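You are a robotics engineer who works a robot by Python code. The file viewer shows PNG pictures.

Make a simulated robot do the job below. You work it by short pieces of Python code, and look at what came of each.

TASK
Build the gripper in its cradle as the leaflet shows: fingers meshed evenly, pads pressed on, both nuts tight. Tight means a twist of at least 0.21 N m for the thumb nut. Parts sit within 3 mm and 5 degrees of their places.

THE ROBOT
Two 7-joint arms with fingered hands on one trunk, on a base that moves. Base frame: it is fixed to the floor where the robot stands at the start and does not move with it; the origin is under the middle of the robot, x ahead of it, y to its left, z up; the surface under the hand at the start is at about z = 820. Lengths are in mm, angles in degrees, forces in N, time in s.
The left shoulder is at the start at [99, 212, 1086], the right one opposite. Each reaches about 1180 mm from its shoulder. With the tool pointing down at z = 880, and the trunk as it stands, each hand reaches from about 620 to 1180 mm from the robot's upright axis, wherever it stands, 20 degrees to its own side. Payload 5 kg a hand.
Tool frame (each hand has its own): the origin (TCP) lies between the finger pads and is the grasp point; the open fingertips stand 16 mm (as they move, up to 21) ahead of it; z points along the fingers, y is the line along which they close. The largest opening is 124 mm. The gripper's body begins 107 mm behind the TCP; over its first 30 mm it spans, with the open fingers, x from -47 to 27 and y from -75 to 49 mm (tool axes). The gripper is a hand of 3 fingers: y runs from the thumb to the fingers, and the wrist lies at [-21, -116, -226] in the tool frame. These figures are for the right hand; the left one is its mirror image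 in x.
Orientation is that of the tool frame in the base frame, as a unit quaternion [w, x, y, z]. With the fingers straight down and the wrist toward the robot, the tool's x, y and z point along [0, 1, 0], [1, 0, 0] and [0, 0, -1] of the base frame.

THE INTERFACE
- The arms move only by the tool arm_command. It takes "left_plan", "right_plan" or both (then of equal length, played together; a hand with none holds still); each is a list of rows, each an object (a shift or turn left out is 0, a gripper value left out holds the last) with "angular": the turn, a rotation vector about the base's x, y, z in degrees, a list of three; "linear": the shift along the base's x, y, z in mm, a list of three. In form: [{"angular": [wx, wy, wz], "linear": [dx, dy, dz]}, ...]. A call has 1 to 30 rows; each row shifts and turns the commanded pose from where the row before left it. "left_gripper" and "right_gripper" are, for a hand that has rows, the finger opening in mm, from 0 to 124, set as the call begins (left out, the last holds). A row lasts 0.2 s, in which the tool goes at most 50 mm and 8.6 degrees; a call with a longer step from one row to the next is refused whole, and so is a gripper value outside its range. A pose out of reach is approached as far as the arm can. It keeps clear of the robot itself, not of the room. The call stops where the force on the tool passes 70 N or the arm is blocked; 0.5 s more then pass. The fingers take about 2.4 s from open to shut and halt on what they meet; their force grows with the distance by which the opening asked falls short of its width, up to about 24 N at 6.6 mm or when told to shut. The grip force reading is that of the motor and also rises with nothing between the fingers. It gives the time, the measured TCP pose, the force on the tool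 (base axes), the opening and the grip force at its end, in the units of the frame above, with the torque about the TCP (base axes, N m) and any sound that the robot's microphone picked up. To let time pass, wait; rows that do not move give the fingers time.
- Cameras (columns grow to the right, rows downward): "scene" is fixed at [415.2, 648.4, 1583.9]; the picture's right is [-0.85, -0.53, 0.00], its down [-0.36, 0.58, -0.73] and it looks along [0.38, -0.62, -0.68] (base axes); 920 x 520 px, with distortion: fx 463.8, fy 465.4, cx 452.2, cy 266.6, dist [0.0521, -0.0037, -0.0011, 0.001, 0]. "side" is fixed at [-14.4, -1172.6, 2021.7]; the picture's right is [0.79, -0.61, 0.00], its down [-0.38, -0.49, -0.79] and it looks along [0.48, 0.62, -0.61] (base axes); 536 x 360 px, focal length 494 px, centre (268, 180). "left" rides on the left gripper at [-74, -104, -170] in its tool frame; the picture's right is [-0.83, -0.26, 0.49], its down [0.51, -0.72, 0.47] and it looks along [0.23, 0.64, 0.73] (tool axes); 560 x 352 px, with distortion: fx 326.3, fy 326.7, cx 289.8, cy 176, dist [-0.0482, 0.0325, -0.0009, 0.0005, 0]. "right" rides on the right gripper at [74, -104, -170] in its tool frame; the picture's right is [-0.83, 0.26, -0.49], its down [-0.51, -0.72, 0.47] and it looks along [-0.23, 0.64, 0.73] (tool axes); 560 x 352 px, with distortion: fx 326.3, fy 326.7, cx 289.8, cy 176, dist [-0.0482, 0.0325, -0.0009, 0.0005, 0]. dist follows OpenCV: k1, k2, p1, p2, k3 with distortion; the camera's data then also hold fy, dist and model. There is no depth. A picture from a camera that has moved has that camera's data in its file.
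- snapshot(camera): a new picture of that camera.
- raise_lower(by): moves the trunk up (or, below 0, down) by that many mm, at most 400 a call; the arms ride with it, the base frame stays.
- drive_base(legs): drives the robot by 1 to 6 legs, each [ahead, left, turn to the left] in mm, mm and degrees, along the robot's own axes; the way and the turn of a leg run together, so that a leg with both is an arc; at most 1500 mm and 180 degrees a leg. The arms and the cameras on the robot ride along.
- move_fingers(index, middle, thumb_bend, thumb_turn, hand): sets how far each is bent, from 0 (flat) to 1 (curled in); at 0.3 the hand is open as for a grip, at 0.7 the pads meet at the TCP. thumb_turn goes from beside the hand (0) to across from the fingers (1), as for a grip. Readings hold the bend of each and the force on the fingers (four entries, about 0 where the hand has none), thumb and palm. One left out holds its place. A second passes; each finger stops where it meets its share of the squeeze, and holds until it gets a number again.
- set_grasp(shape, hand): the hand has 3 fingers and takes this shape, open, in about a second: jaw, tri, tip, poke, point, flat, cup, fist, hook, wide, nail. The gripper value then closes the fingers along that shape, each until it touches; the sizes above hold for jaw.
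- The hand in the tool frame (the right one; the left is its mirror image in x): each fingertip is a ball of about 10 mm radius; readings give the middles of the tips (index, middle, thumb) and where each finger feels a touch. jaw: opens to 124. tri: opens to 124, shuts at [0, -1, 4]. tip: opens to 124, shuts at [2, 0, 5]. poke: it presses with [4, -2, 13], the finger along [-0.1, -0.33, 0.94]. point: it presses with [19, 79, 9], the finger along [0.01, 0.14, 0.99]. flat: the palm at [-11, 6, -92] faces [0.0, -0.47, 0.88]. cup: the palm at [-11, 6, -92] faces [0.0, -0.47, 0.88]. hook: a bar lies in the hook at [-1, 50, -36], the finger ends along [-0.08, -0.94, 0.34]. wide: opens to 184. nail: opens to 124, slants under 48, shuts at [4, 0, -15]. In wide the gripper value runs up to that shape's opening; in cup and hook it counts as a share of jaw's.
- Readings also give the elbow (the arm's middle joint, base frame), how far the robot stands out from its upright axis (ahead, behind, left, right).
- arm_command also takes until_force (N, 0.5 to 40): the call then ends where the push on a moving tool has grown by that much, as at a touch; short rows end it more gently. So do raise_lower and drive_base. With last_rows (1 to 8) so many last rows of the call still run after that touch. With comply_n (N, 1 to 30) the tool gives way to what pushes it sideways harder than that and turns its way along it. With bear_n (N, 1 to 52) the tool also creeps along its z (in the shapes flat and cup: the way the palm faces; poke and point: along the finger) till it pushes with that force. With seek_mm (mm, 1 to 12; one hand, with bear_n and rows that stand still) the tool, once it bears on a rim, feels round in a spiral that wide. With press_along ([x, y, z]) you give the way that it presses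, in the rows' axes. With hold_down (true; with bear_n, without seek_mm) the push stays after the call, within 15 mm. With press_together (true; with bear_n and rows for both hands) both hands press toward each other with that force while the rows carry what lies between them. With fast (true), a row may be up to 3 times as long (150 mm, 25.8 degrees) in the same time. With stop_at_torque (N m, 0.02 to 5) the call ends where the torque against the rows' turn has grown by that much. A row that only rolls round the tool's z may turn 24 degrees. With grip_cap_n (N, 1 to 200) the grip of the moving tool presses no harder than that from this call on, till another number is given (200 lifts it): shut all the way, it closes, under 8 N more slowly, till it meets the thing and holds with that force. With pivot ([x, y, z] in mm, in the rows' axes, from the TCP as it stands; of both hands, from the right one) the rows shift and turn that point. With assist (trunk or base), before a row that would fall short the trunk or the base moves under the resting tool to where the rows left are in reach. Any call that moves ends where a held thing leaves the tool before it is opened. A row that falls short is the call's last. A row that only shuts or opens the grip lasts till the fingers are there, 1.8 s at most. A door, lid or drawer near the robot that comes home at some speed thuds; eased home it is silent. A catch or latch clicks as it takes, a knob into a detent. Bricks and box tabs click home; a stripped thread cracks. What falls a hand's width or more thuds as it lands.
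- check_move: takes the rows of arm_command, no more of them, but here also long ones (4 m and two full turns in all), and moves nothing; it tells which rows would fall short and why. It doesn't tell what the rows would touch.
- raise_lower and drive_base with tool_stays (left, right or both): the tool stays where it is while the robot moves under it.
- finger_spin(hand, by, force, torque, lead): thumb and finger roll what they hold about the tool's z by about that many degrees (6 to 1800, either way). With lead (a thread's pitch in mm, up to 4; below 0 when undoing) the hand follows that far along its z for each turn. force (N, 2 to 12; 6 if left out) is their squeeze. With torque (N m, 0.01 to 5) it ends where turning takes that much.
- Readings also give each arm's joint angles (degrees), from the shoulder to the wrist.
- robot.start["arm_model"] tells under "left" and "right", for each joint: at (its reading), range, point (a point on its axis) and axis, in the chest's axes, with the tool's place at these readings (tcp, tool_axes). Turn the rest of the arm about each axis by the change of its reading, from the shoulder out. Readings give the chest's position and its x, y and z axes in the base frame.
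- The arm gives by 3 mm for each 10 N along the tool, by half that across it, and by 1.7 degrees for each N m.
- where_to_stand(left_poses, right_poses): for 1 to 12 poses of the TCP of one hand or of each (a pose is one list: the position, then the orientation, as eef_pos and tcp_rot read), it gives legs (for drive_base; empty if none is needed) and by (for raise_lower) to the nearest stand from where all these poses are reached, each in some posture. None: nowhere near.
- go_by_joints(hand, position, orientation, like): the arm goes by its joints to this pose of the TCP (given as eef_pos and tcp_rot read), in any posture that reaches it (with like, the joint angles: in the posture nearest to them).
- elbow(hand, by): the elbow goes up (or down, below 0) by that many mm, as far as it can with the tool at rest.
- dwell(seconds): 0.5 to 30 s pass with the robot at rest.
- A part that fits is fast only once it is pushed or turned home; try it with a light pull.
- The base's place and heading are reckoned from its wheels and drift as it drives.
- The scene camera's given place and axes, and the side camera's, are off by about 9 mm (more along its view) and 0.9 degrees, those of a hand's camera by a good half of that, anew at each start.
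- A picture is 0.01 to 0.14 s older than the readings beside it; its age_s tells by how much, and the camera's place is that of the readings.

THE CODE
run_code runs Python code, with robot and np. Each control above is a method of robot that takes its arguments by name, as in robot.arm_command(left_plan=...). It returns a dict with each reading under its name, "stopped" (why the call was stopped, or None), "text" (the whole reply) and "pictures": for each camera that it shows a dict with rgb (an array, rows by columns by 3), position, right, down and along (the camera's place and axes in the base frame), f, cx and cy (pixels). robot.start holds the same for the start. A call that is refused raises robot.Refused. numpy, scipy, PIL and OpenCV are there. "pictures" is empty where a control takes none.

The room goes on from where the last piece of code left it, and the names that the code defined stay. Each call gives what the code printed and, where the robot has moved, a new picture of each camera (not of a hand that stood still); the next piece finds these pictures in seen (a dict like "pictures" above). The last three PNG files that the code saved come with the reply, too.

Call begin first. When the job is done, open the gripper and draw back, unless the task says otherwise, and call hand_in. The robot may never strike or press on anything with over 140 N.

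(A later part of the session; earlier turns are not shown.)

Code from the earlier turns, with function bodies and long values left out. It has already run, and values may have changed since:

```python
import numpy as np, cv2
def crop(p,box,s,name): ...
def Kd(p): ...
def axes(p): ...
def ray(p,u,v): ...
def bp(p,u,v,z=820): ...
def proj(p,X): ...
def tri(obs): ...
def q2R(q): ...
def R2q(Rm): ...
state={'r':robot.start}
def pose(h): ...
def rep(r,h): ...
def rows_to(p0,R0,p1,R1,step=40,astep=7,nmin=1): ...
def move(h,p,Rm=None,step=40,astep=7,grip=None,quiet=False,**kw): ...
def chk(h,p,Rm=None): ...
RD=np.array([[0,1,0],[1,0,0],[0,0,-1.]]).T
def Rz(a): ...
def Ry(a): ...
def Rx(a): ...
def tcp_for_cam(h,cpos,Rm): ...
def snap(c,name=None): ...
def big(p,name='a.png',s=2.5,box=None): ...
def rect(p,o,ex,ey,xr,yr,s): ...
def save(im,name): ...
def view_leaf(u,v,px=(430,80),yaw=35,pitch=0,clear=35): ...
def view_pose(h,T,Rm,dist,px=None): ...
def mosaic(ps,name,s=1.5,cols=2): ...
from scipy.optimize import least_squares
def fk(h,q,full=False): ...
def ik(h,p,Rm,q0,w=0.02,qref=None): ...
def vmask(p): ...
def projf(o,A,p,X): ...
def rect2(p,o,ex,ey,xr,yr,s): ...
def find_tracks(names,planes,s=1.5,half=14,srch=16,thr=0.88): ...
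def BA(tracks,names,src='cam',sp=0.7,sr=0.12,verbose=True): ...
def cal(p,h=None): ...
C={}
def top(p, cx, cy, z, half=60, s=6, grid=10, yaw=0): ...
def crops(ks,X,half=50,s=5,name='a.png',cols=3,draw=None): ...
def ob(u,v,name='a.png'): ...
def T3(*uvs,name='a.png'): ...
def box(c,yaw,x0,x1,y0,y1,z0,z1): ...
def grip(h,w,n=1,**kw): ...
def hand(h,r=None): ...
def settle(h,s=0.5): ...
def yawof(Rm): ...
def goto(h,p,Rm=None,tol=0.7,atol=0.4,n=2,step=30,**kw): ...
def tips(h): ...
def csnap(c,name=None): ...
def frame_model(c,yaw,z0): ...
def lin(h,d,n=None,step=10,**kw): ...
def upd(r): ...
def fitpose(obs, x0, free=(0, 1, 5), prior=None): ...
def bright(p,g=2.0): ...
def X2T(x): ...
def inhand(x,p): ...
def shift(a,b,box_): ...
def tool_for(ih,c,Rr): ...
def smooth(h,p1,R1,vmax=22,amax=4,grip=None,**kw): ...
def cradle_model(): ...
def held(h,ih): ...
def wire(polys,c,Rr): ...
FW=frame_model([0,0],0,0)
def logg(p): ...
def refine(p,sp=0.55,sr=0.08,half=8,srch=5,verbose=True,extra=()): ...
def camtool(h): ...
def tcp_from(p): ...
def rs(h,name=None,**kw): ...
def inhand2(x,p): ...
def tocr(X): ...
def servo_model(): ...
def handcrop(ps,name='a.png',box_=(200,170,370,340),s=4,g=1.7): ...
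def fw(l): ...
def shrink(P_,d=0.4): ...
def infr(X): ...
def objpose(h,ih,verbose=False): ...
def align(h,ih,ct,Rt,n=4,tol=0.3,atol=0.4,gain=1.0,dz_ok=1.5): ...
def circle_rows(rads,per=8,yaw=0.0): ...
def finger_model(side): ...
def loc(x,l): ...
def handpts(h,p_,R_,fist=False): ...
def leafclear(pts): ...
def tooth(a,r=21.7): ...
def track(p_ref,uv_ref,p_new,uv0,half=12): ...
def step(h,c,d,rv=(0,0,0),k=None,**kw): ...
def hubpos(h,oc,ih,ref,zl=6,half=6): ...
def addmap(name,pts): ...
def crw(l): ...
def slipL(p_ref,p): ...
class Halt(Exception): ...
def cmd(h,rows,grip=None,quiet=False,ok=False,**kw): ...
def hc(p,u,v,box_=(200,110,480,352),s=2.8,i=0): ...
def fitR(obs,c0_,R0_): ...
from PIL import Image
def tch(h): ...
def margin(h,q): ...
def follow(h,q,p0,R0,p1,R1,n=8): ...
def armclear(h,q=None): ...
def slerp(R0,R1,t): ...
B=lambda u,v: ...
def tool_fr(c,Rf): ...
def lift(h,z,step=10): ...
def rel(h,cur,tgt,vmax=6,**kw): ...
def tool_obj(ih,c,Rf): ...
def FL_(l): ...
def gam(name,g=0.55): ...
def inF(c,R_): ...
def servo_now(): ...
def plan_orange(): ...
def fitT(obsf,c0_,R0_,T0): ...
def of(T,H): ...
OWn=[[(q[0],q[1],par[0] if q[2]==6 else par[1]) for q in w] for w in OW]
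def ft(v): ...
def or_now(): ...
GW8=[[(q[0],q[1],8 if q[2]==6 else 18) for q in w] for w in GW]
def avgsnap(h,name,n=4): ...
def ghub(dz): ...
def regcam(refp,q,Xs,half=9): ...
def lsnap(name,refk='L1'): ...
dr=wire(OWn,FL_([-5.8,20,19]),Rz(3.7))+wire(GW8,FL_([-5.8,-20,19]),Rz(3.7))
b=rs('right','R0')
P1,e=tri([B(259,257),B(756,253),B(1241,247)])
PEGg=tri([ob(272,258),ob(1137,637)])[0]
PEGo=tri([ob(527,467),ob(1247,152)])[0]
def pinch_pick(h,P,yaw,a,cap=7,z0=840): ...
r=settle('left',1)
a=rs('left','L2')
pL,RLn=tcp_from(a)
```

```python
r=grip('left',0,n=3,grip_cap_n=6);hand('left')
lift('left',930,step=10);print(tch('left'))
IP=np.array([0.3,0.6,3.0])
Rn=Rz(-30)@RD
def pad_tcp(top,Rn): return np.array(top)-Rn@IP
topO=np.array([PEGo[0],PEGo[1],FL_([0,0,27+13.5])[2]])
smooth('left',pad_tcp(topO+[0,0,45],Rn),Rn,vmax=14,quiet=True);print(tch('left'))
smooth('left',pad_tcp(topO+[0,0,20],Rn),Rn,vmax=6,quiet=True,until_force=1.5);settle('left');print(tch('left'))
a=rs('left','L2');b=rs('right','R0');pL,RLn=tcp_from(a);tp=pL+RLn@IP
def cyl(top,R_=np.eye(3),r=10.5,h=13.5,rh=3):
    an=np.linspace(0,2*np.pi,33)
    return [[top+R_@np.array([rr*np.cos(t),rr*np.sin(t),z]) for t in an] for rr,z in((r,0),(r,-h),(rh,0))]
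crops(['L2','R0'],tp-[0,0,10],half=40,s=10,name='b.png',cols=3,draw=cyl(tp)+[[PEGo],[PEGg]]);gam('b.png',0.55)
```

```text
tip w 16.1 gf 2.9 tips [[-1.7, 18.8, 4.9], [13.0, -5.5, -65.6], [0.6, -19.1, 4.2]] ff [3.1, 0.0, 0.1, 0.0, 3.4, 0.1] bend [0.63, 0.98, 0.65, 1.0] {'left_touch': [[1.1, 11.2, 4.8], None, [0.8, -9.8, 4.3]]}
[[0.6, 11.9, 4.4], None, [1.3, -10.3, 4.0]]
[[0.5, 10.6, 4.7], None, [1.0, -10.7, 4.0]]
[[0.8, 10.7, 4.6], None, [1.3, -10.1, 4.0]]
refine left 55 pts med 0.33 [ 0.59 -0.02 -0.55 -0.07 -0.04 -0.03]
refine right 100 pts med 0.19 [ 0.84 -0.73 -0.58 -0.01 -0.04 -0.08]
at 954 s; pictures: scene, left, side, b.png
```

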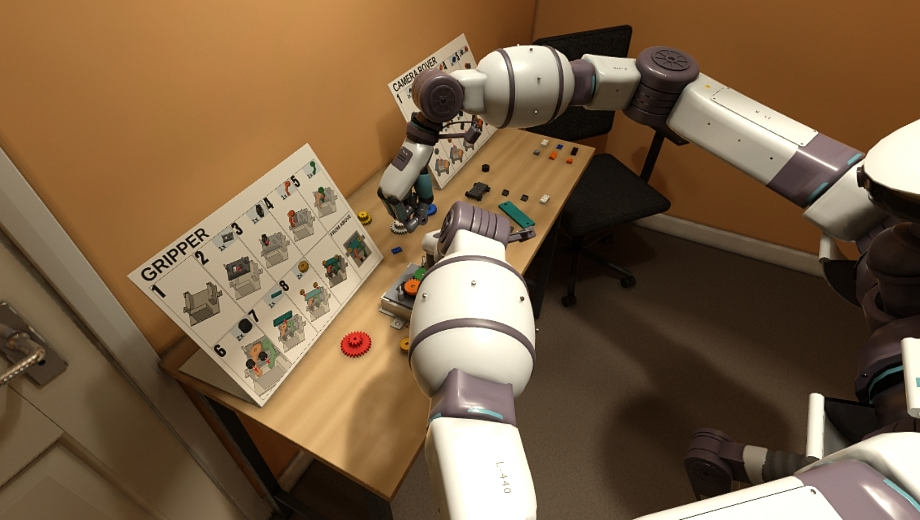

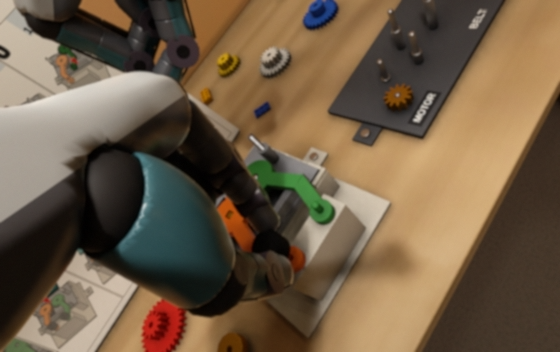

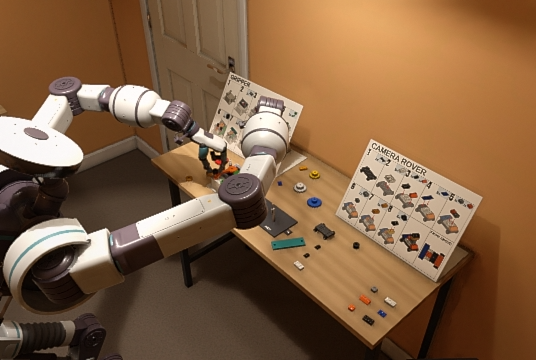

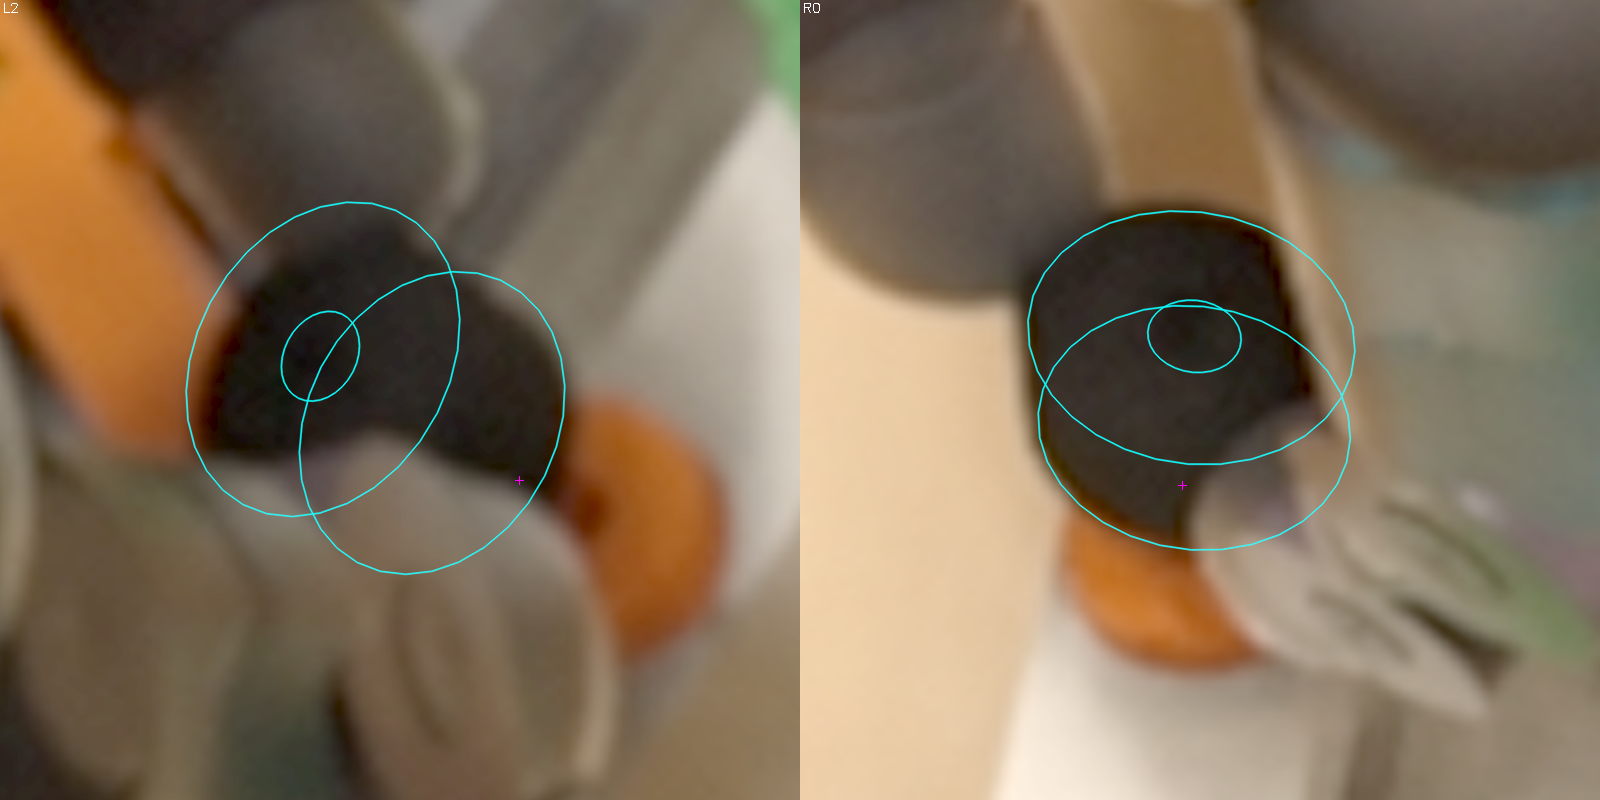

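```python
def solve_shift(X,items):
    f=lambda v:np.concatenate([proj(p,X+v)[0]-proj(p,X)[0]-np.array(du) for p,du in items])
    s=least_squares(f,np.zeros(3));return s.x,s.fun
v,res=solve_shift(tp-[0,0,7],[(C['L2'],(1.0,0.6)),(C['R0'],(-1.1,-1.1))]);print(v,res)
print('pad vs peg',tp+v-PEGo)
crops(['L2','R0'],PEGg,half=25,s=12,name='a.png',cols=3,draw=[[PEGg]]+cyl(PEGg-[0,0,9],r=9.2,h=8,rh=3))
crops(['L2','R0'],tp-[0,0,10],half=40,s=10,name='b.png',cols=3,draw=cyl(tp+v)+cyl(PEGo-[0,0,9.5],r=9.2,h=8,rh=3));gam('b.png',0.45)
```

```text
[-1.   0.1  0.3] [-0.4  0.2 -0.3  0.4]
pad vs peg [ 0.3 -0.2 24.7]
at 954 s; pictures: a.png, b.png
```

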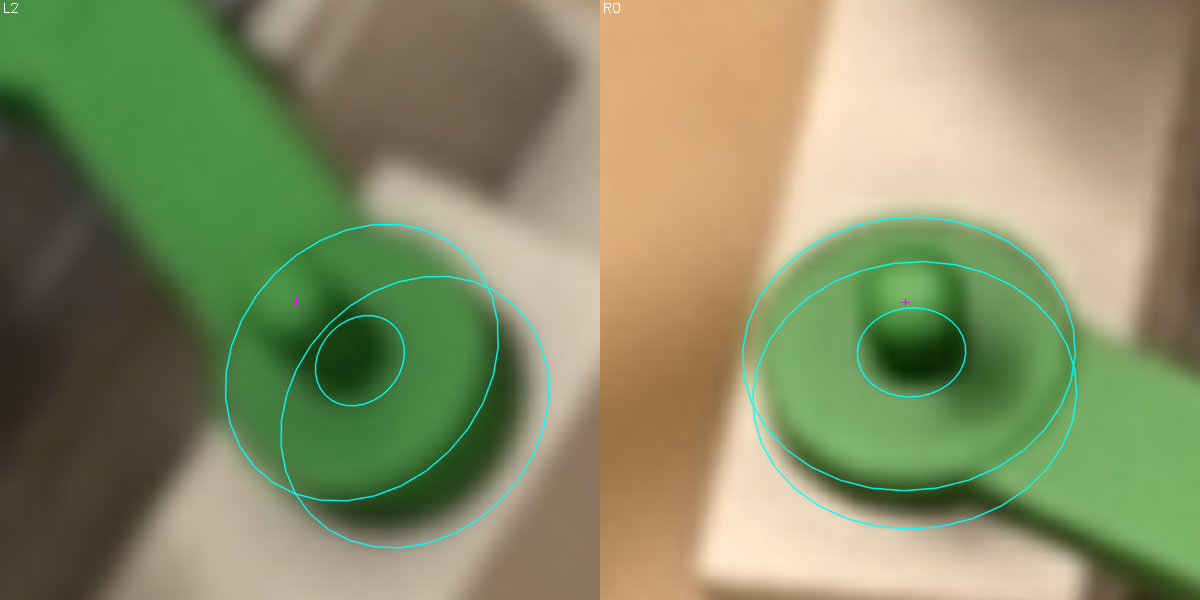

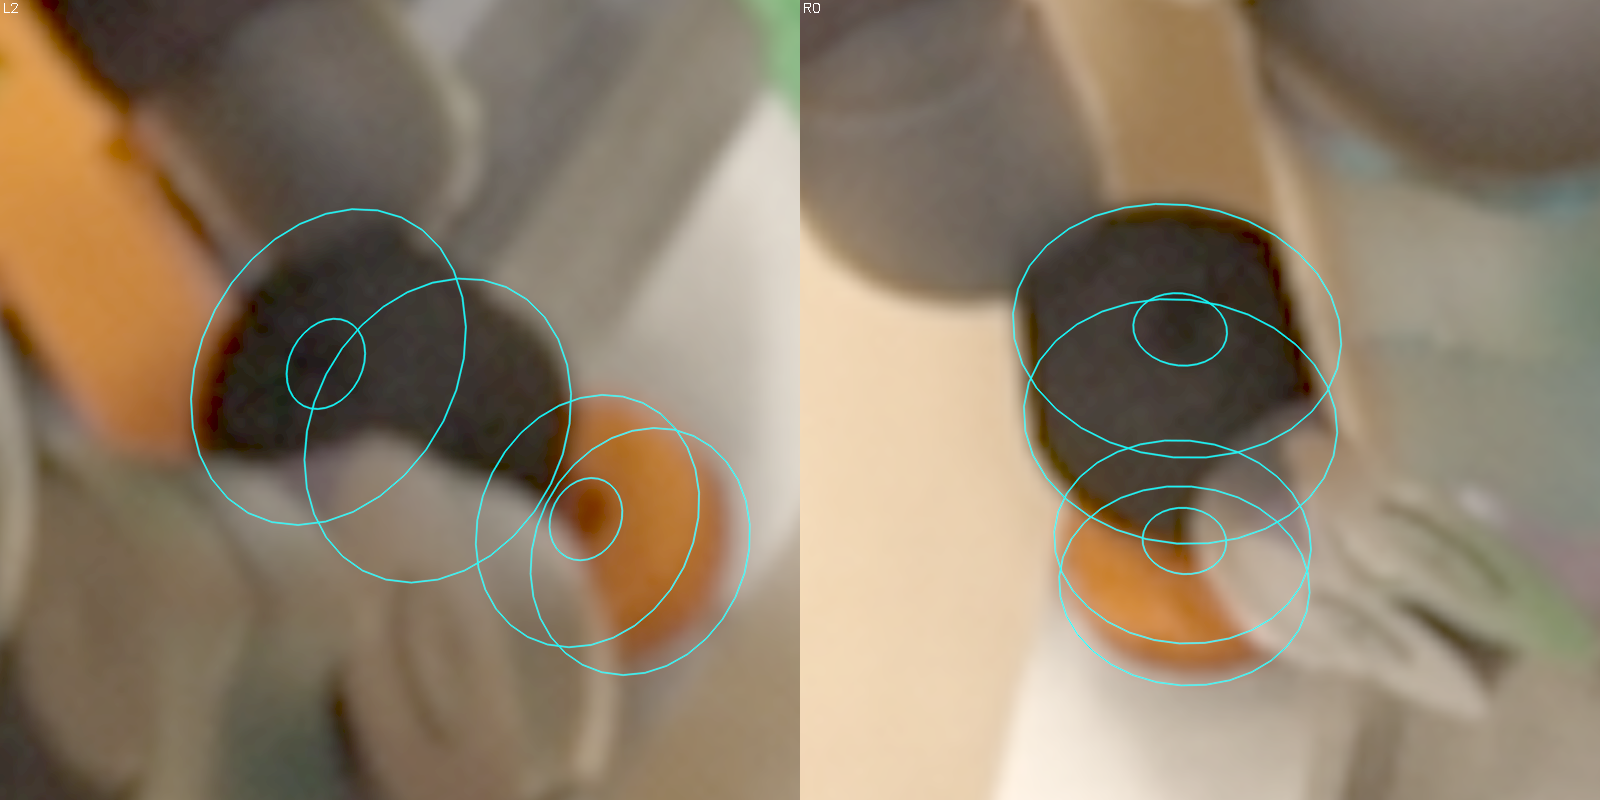

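```python
import inspect
print(pose('left')); print(pose('right')); print(PEGo,PEGg,topO,IP)
```

```text
(array([746.3, 121.7, 919.4]), array([[ 0.5,  0.9,  0. ],
       [ 0.9, -0.5,  0. ],
       [ 0. ,  0. , -1. ]]))
(array([880.2,  40.7, 965.4]), array([[-0.9,  0.3, -0. ],
       [ 0.3,  0.9, -0.1],
       [-0. , -0.1, -1. ]]))
[746.6 122.9 892.8] [749.2  81.9 892.2] [746.6 122.9 897. ] [0.3 0.6 3. ]
at 954 s; pictures: none, as the robot has not moved
```

```python
np.set_printoptions(precision=2,suppress=True)
a=rs('left','pl');b=rs('right','pr')
pL,RL=tcp_from(a);print(pL,pose('left')[0]);hand('left')
tp=pL+RL@IP
print(tp,tp-topO)
crops(['pl','pr'],PEGo+[0,0,12],half=40,s=7,cols=2,draw=cyl(tp)+[[PEGo]])
mosaic([a['rgb'],b['rgb']],'b.png',1,2)
```

```text
refine left 45 pts med 0.36 [ 0.49  0.04 -0.48 -0.07 -0.04 -0.03]
refine right 100 pts med 0.2 [ 0.85 -0.73 -0.58 -0.01 -0.03 -0.08]
[747.14 122.67 920.21] [746.3 121.7 919.4]
tip w 14.3 gf 3.3 tips [[-1.2, 18.2, 5.5], [12.2, -4.4, -64.6], [0.6, -19.1, 4.2]] ff [3.3, 0.0, 0.0, 0.0, 3.5, 0.0] bend [0.63, 0.97, 0.65, 1.0] {'left_touch': [[0.8, 10.7, 4.6], None, [1.3, -10.1, 4.0]]}
[747.82 122.63 917.21] [ 1.18 -0.28 20.21]
at 954 s; pictures: a.png, b.png
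```

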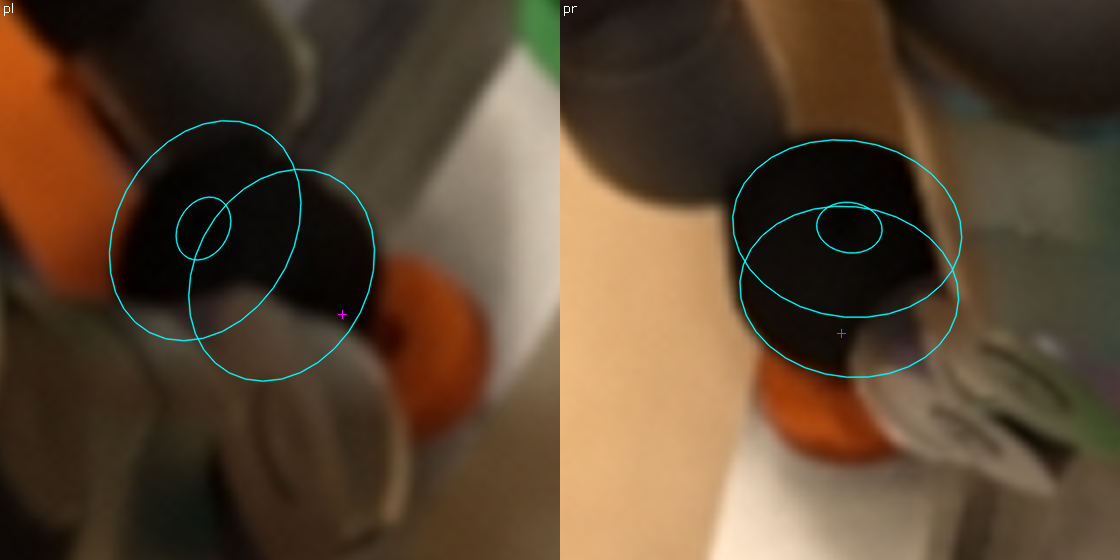

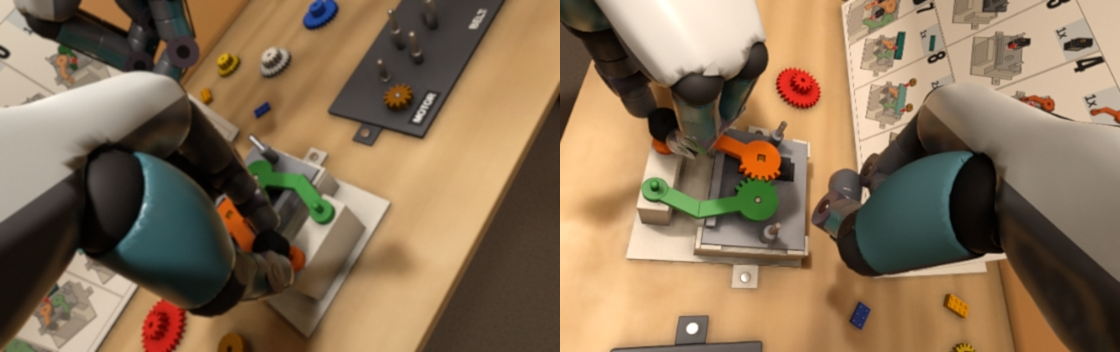

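```python
h='left'
r=settle(h);print(r['left_mean force'])
lin(h,[0,0,-8],n=4,quiet=True,until_force=1.5);r=settle(h)
a=rs('left','pl');b=rs('right','pr')
pL,RL=tcp_from(a)
vv=np.array([-1,0.1,0.3])
tp=pL+RL@IP+vv
print(tp-topO,r['left_mean force'])
crops(['pl','pr'],PEGo+[0,0,6],half=40,s=7,cols=2,draw=cyl(tp)+[[PEGo]])
```

```text
[0.2, 0.02, -0.55]
refine left 44 pts med 0.44 [-0.45  0.06 -0.28 -0.07 -0.    0.02]
refine right 100 pts med 0.2 [ 0.82 -0.75 -0.58 -0.01 -0.04 -0.08]
[ 0.37 -0.18 12.8 ] [-0.1, 0.06, 0.22]
at 956 s; pictures: scene, left, side, a.png
```

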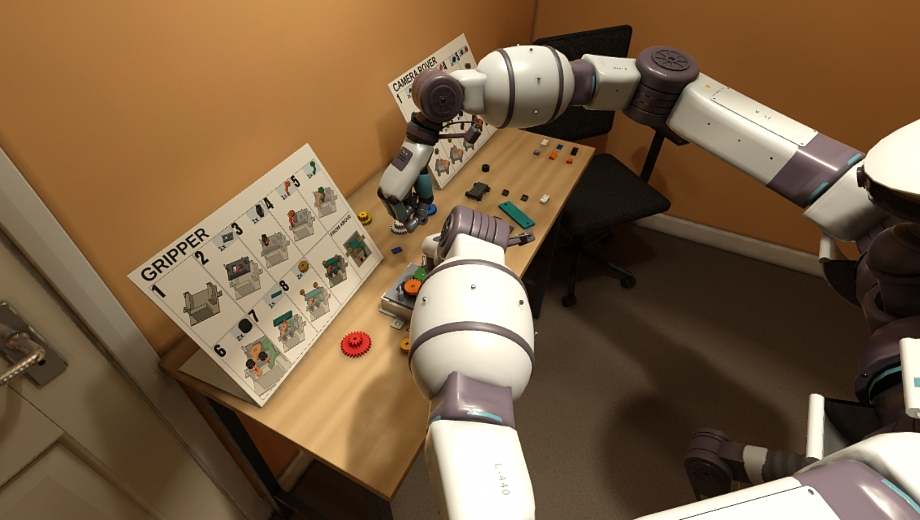

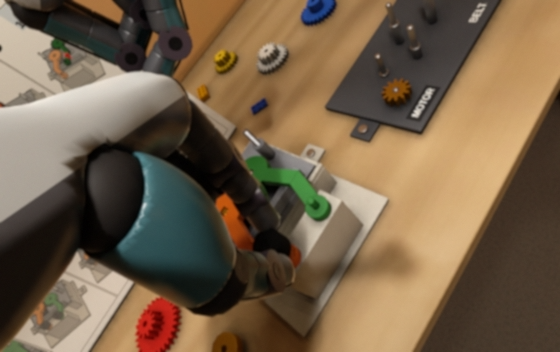

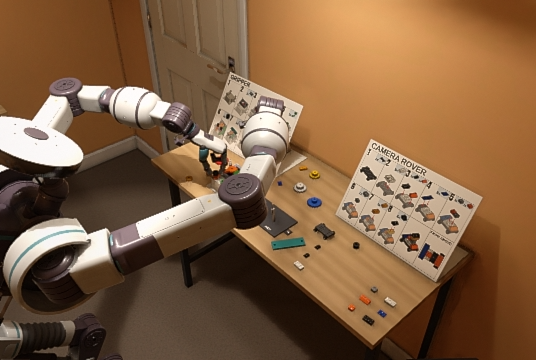

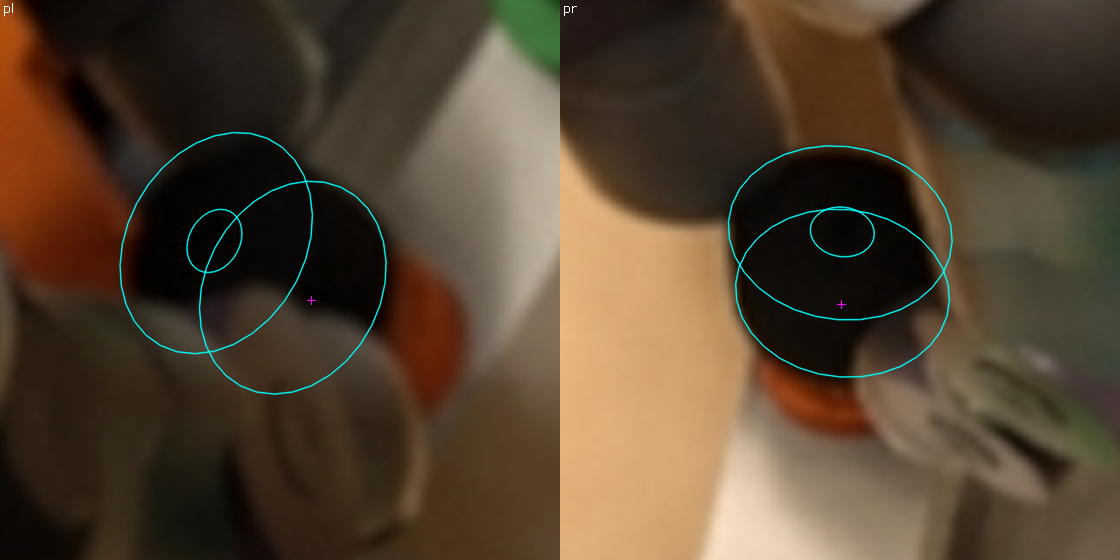

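```python
for i in range(9):
    d=[-0.3,0.15,-1.2] if i==0 else [0,0,-1.2]
    lin(h,d,n=1,quiet=True);r=settle(h);F=np.array(r['left_mean force'])
    print(pose(h)[0],F,r['left_finger forces'],r['left_width'])
    if F[2]>1.0 or np.hypot(F[0],F[1])>1.2: break
a=rs('left','pl');b=rs('right','pr')
pL,RL=tcp_from(a)
tp=pL+RL@IP+vv
print(tp-topO)
crops(['pl','pr'],PEGo+[0,0,3],half=40,s=7,cols=2,draw=cyl(tp)+[[PEGo]])
```

```text
[747.4 122.3 910.2] [ 0.01 -0.27  0.05] [3.3, 0.0, 0.0, 0.0, 3.6, 0.0] 14.2
[745.7 120.4 910.1] [0.24 0.23 0.08] [3.3, 0.1, 0.0, 0.1, 3.5, 0.1] 14.2
[745.7 120.6 909.6] [-0.48  0.32  0.23] [3.3, 0.0, 0.0, 0.0, 3.4, 0.0] 14.2
[746.7 122.5 907.9] [ 0.16 -0.4  -0.15] [3.3, 0.0, 0.1, 0.0, 3.5, 0.0] 14.2
[746.7 120.9 905.1] [ 0.54 -0.27 -0.01] [3.4, 0.1, 0.0, 0.0, 3.5, 0.0] 14.2
[746.8 122.  903.8] [ 0.17 -0.11  0.31] [3.3, 0.0, 0.1, 0.0, 3.7, 0.0] 13.7
[745.6 121.5 903.8] [ 0.02 -0.13  0.31] [3.3, 0.0, 0.1, 0.1, 3.8, 0.0] 13.7
[746.4 120.5 901.8] [-0.03 -0.16  0.21] [3.4, 0.0, 0.0, 0.0, 3.7, 0.0] 13.7
[745.  121.1 901.8] [ 0.01 -0.29  1.64] [3.6, 0.0, 0.0, 0.0, 3.8, 0.0] 13.7
refine left 43 pts med 0.47 [ 0.21 -0.03 -0.52 -0.06 -0.01  0.01]
refine right 100 pts med 0.2 [ 0.81 -0.69 -0.54 -0.01 -0.03 -0.08]
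[ 0.26 -0.1   2.07]
at 965 s; pictures: scene, left, side, a.png
```

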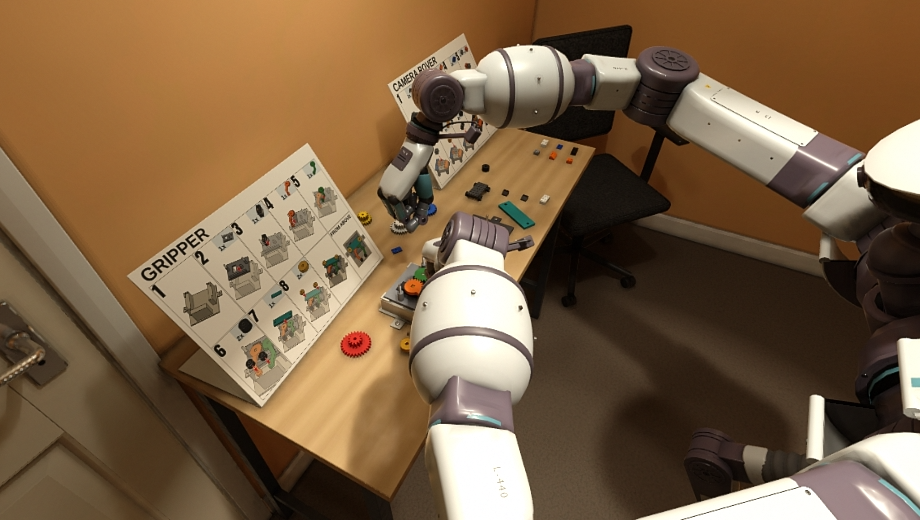

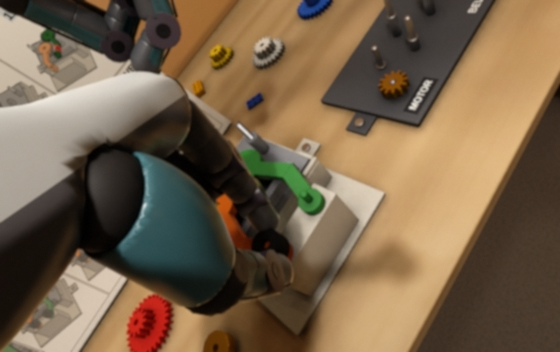

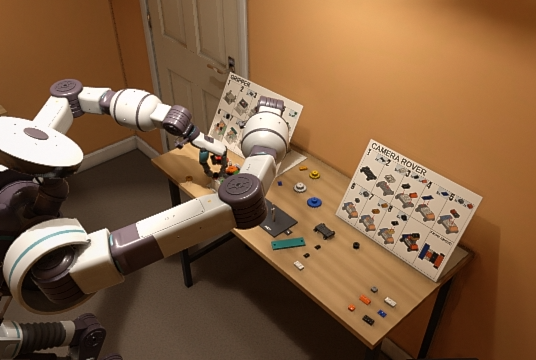

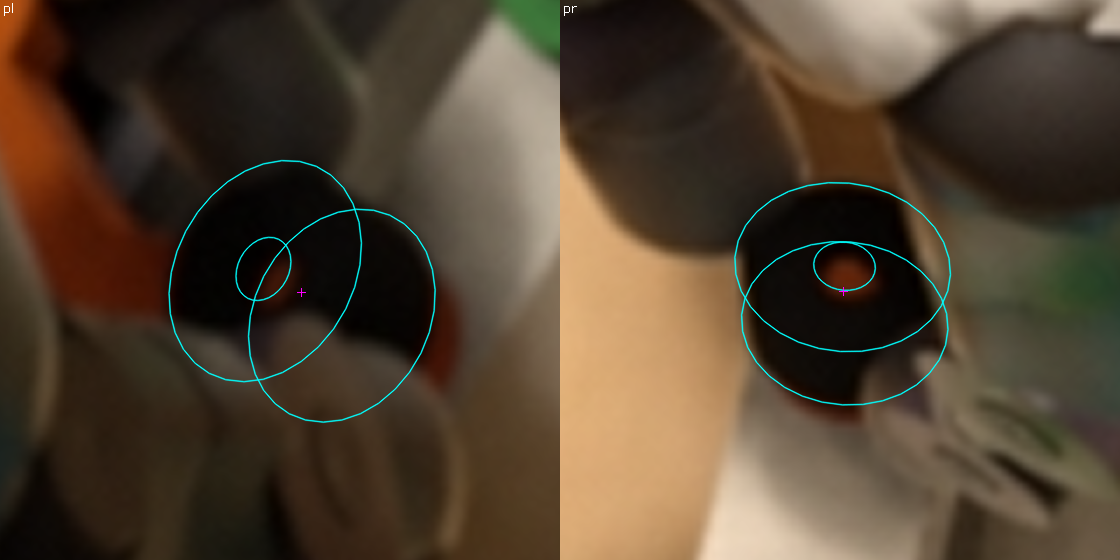

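```python
r=grip(h,24,n=3,grip_cap_n=200);hand(h);r=settle(h);print(r['left_mean force'])
lift(h,940,step=8);settle(h);print(pose(h)[0])
a=rs('left','pl');b=rs('right','pr')
crops(['pl','pr'],PEGo+[0,0,0],half=40,s=7,cols=2,draw=cyl(topO)+[[PEGo]])
crops(['pl','pr'],PEGo+[0,0,0],half=40,s=7,cols=2,name='b.png');gam('b.png',0.55)
```

```text
tip w 23.3 gf 0.0 tips [[-2.3, 22.1, 4.8], [11.7, -3.6, -58.2], [0.0, -23.8, 4.2]] ff [0.0, 0.0, 0.1, 0.0, 0.1, 0.0] bend [0.61, 0.93, 0.63, 1.0] {}
[0.11, -0.15, 0.12]
[746.1 121.7 940.7]
refine left 44 pts med 0.37 [ 0.04  0.2  -0.   -0.03 -0.05  0.02]
refine right 100 pts med 0.2 [ 0.84 -0.73 -0.49 -0.01 -0.03 -0.08]
at 969 s; pictures: scene, left, side, a.png, b.png
```

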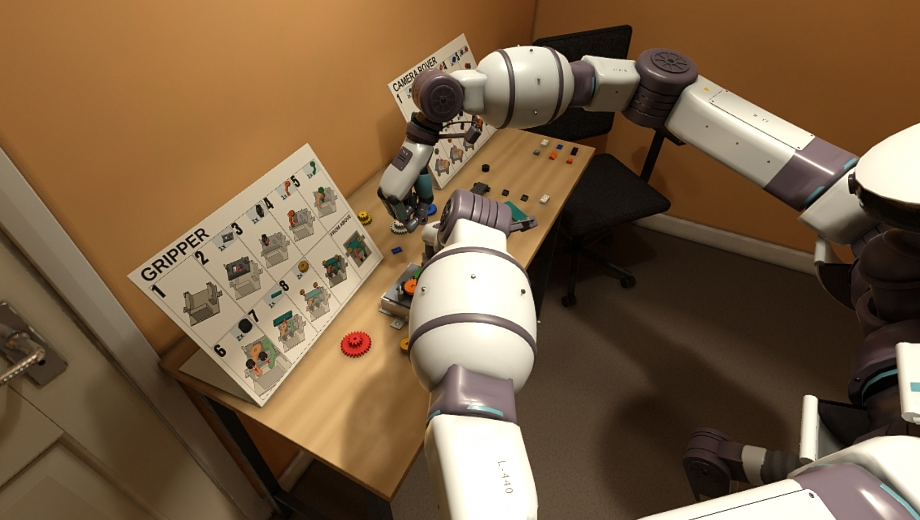

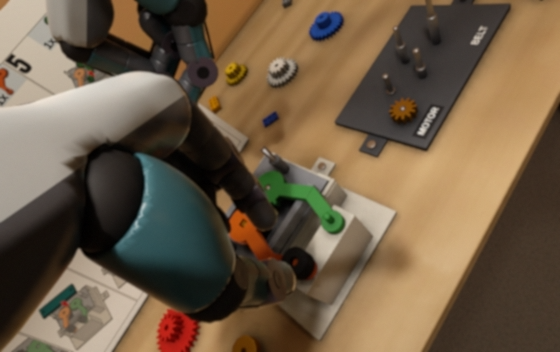

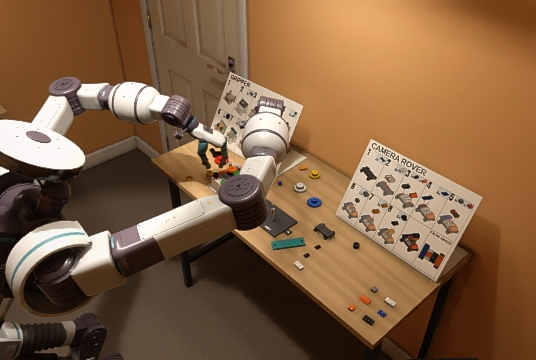

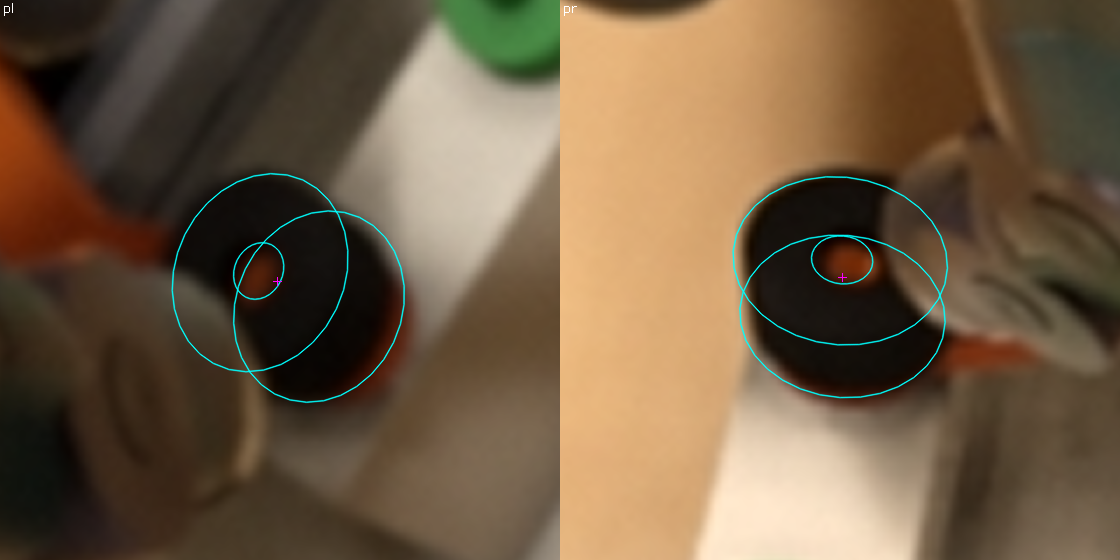

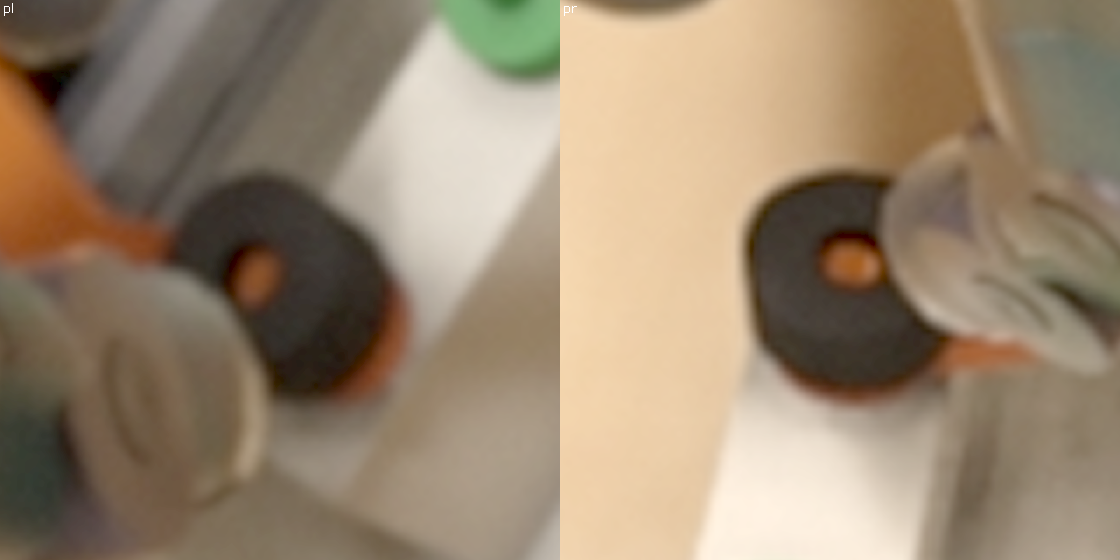

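```python
lift(h,960,step=10);assert pose(h)[0][2]>955
r=upd(robot.set_grasp(shape='poke',hand='left'));r=settle(h);hand(h);print(pose(h))
print(tips('left'))
a=rs('left','pl');b=rs('right','pr')
mosaic([a['rgb'],b['rgb']],'b.png',1,2)
```

```text
poke w 0.0 gf 0.1 tips [[-3.6, 3.7, 4.0], [13.4, -5.6, -57.2], [-9.5, -3.2, -50.1]] ff [0.0, 0.0, 0.0, 0.1, 0.0, 0.1] bend [0.71, 0.93, 1.0, 1.0] {}
(array([745.5, 120.6, 959.2]), array([[ 0.5 ,  0.87,  0.  ],
       [ 0.87, -0.5 ,  0.  ],
       [ 0.  ,  0.  , -1.  ]]))
[[ 746.92  115.64  955.2 ]
 [ 747.31  135.01 1016.4 ]
 [ 738.    113.95 1009.3 ]]
refine left 46 pts med 0.38 [ 0.04 -0.05  0.16 -0.01 -0.06 -0.02]
refine right 100 pts med 0.2 [ 0.82 -0.69 -0.58 -0.01 -0.04 -0.08]
at 972 s; pictures: scene, left, side, b.png
```

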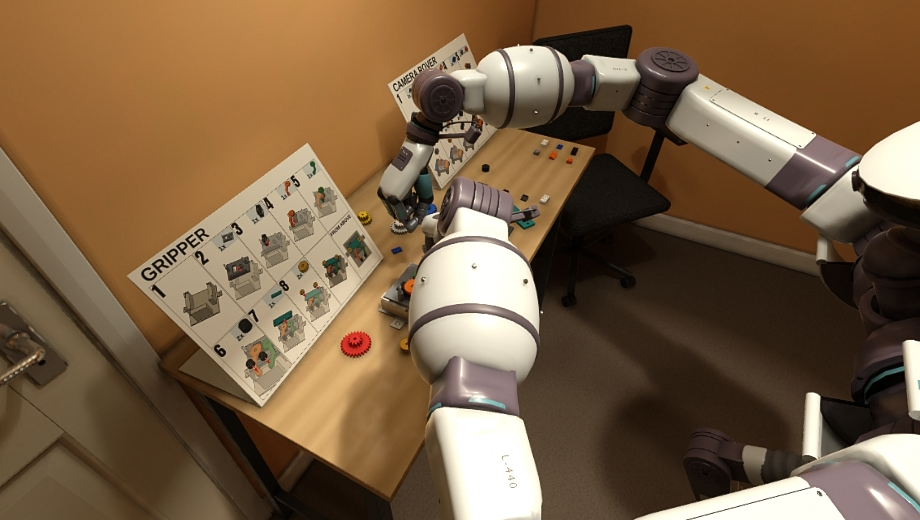

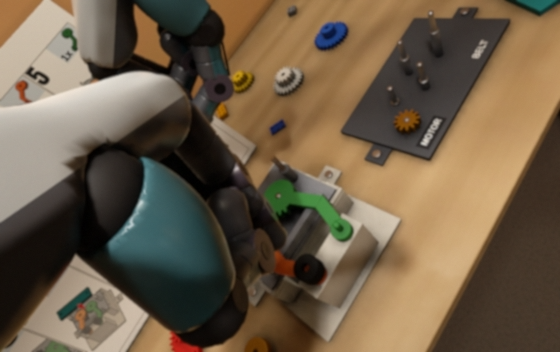

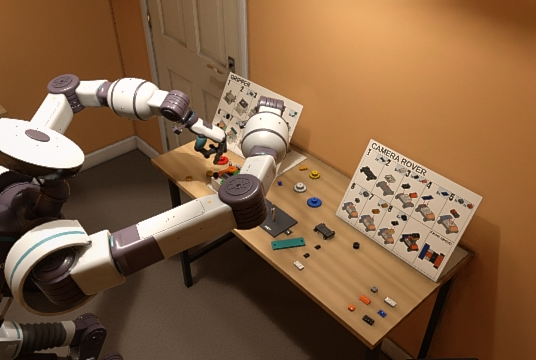

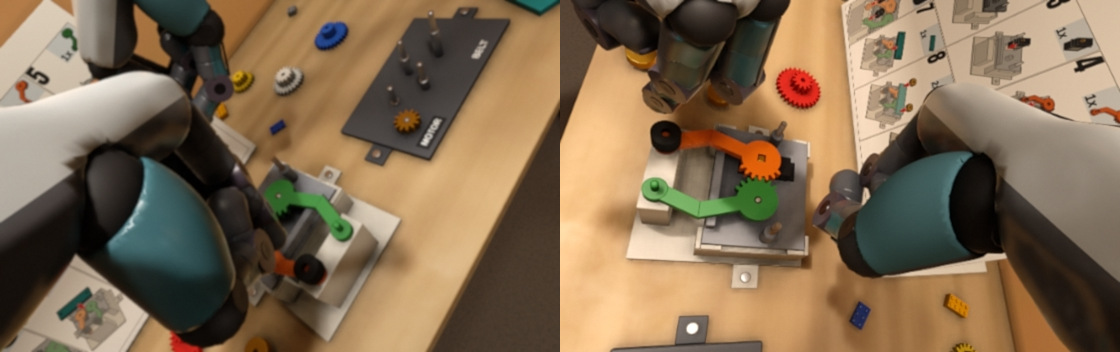

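```python
pL,RL=tcp_from(a)
PK=np.array([-3.7,2.0,14.0])
padc=np.array([746.9,123.0,897.5])
tgt=padc+[0,0,8]-RL@PK
lin(h,tgt-pL,step=8,quiet=True,until_force=2);r=settle(h)
a=rs('left','pl');b=rs('right','pr');pL,RL=tcp_from(a);print(pL-tgt)
lin(h,[*(tgt-pL)[:2],-2],n=1,quiet=True)
for i in range(8):
    lin(h,[0,0,-1.5],n=1,quiet=True);r=settle(h);F=np.array(r['left_mean force'])
    print(pose(h)[0],F,r['left_finger forces'],tch(h))
    if F[2]>1.0: break
a=rs('left','pl');b=rs('right','pr');pL,RL=tcp_from(a);print(pL,pL+RL@PK)
crops(['pl','pr'],PEGo+[0,0,5],half=40,s=7,cols=2,draw=cyl(topO)+[[pL+RL@PK]]);gam('a.png',0.7)
```

```text
refine left 41 pts med 0.38 [ 0.8   0.7   0.24  0.03 -0.09  0.07]
refine right 101 pts med 0.2 [ 0.8  -0.81 -0.47 -0.02 -0.04 -0.07]
[ 0.07  0.47 -0.18]
[745.9 125.5 916.2] [-0.12  0.27 -0.07] [0.0, 0.0, 0.1, 0.0, 0.0, 0.1] None
[745.7 126.8 913. ] [-0.42  0.19 -0.04] [0.1, 0.0, 0.0, 0.0, 0.0, 0.0] None
[745.7 125.  913. ] [-0.09 -0.06  2.41] [1.4, 0.1, 0.0, 0.0, 0.0, 0.0] [[-8.6, 6.4, 15.2], None, None]
refine left 40 pts med 0.38 [ 0.25 -0.02  0.4  -0.05 -0.06  0.03]
refine right 101 pts med 0.21 [ 0.59 -0.52 -1.45 -0.08  0.05 -0.06]
[746.9  127.16 913.21] [746.83 122.92 899.22]
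at 978 s; pictures: scene, left, side, a.png
```

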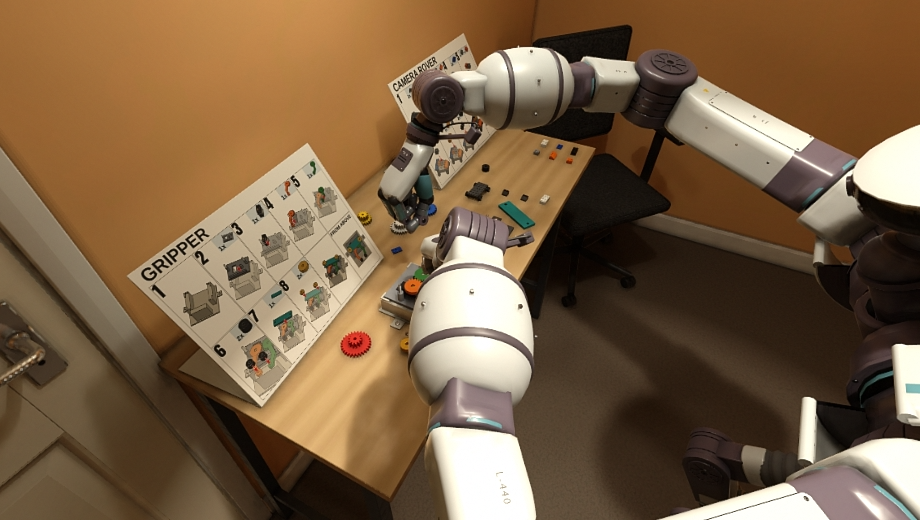

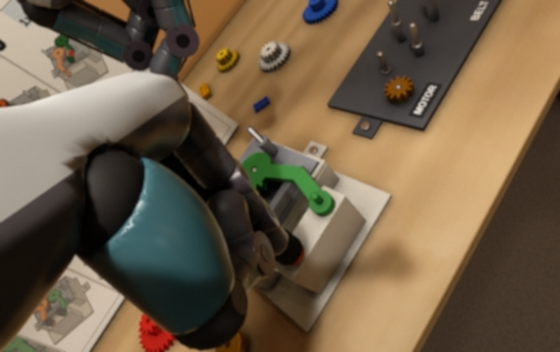

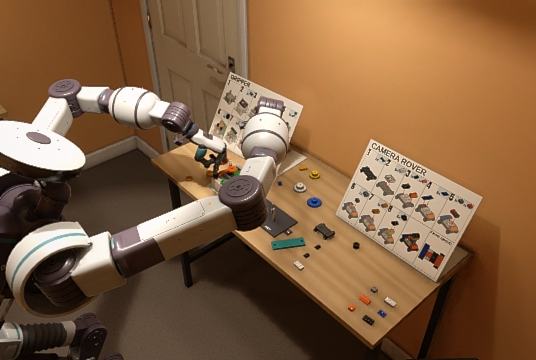

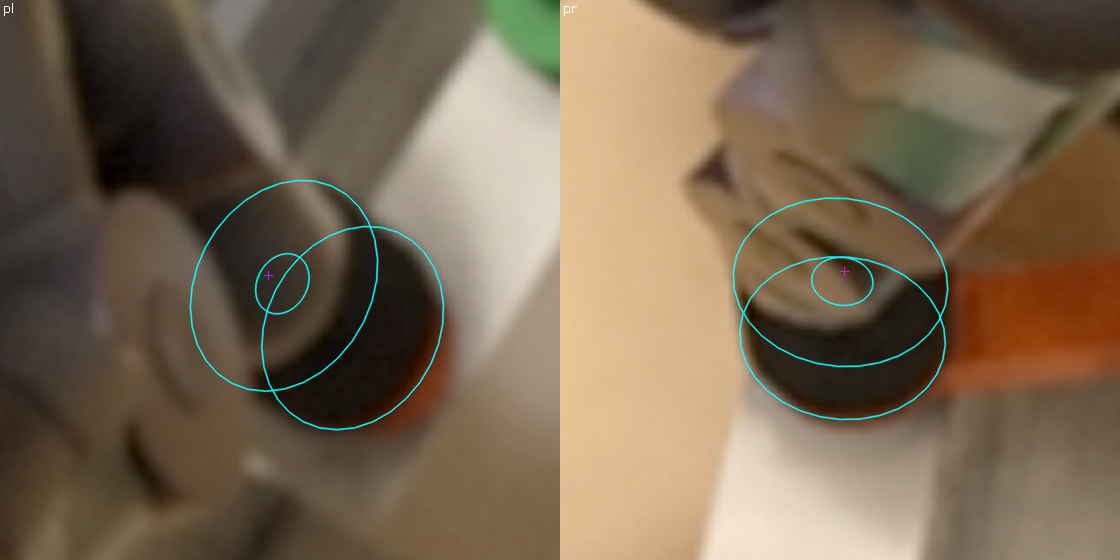

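```python
def snd(r): return {k:v for k,v in r.items() if 'sound' in k.lower() or 'hear' in k.lower()}
for i in range(8):
    r1=lin(h,[0,0,-1.5],n=1,quiet=True);r=settle(h);F=np.array(r['left_mean force'])
    print(pose(h)[0],F,r['left_finger forces'],tch(h),r['left_fingertips'][0],snd(r1),snd(r))
    if F[2]>18: break
print(r1['text'])
a=rs('left','pl');b=rs('right','pr');pL,RL=tcp_from(a);print(pL,pL+RL@PK)
crops(['pl','pr'],PEGo+[0,0,5],half=40,s=7,cols=2,draw=cyl(topO)+[[pL+RL@PK]]);gam('a.png',0.7)
```

```text
[745.7 124.8 912.8] [0.29 0.38 4.32] [3.9, 0.1, 0.1, 0.1, 0.1, 0.0] [[-7.5, 5.8, 14.7], None, None] [-5.5, 0.5, 3.9] {} {}
[745.5 125.1 913.7] [-0.15 -0.24  6.15] [7.0, 0.0, 0.0, 0.1, 0.0, 0.0] [[-7.8, 6.6, 14.9], None, None] [-4.1, 1.2, 4.4] {} {}
[745.8 124.9 913.4] [-1.19 -0.35  9.17] [9.1, 0.0, 0.1, 0.0, 0.0, 0.1] [[-7.4, 5.7, 15.4], None, None] [-4.9, 0.2, 3.8] {} {}
[746.4 126.4 912.1] [-1.3  -0.36 10.74] [10.7, 0.0, 0.1, 0.0, 0.0, 0.0] [[-8.3, 6.1, 14.5], None, None] [-5.6, -0.3, 4.4] {} {}
[746.7 124.5 912.5] [-1.5  -0.33 13.08] [14.3, 0.0, 0.0, 0.0, 0.0, 0.0] [[-7.9, 5.8, 15.1], None, None] [-5.6, 0.9, 4.5] {} {}
[746.5 123.4 913.4] [ 1.19 -1.15 17.66] [17.1, 0.0, 0.0, 0.0, 0.0, 0.1] [[-8.2, 6.0, 15.5], None, None] [-4.2, 1.0, 3.8] {} {}
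[746.4 123.  913. ] [-0.96 -1.15 18.79] [18.0, 0.0, 0.0, 0.1, 0.1, 0.1] [[-7.8, 4.6, 14.2], None, None] [-5.1, -0.1, 4.3] {} {}
t: 985.0
left_eef_pos: [746.7, 123.3, 913.2]
left_tcp_rot: [0.005, 0.865, 0.501, 0.001]
left_force: [-0.3, -0.8, 19.3]
left_ft_torque: [-0.2, -0.04, 0.01]
left_width: 0.0
left_grasp_force: 0.1
left_shape: poke
left_bend: [0.71, 0.93, 1.0, 1.0]
left_finger forces: [19.8, 0.0, 0.0, 0.0, 0.0, 0.1]
left_fingertips: [[-4.0, 0.9, 3.9], [13.4, -5.6, -57.2], [-8.3, -4.5, -49.7]]
left_touch: [[-7.8, 4.9, 15.6], -, -]
left_joint angles: [135.8, 53.2, -95.0, 114.5, 74.7, -58.3, 37.5]
left_elbow: [414.5, 575.2, 1133.2]
right_eef_pos: [879.1, 38.5, 966.2]
right_tcp_rot: [-0.011, 0.171, 0.983, -0.069]
right_force: [-0.4, -0.1, 0.1]
right_ft_torque: [0.02, 0.02, -0.01]
right_width: 0.0
right_grasp_force: 0.0
right_shape: fist
right_bend: [1.0, 1.0, 0.85, 0.83]
right_finger forces: [0.0, 0.0, 0.0, 0.0, 0.0, 0.0]
right_fingertips: [[7.6, -6.9, -70.5], [-14.1, -8.6, -70.2], [28.1, 20.1, -22.5]]
right_joint angles: [138.4, 20.8, -95.7, 68.8, 112.7, -66.2, -24.7]
right_elbow: [550.6, -347.3, 1176.3]
left joints allow a turn about the tool's z of: [150.0, -130.0]
trunk travel left (down, up): [-272.0, 292.0]
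robot x, y, heading: [0.9, -0.1, -0.3]
stands out: [936.0, 299.0, 654.0, 435.0]
chest position: [81.0, 1.1, 1095.6]
chest axes: [[0.8067, 0.0002, -0.591], [0.0, 1.0, 0.0003], [0.591, -0.0002, 0.8067]]
refine left 41 pts med 0.37 [-0.03  0.15  0.02 -0.03 -0.02 -0.03]
refine right 101 pts med 0.19 [ 1.01  0.3  -1.21 -0.01 -0.02 -0.07]
[747.13 125.73 912.37] [747.16 121.37 898.42]
at 986 s; pictures: scene, side, a.png
```

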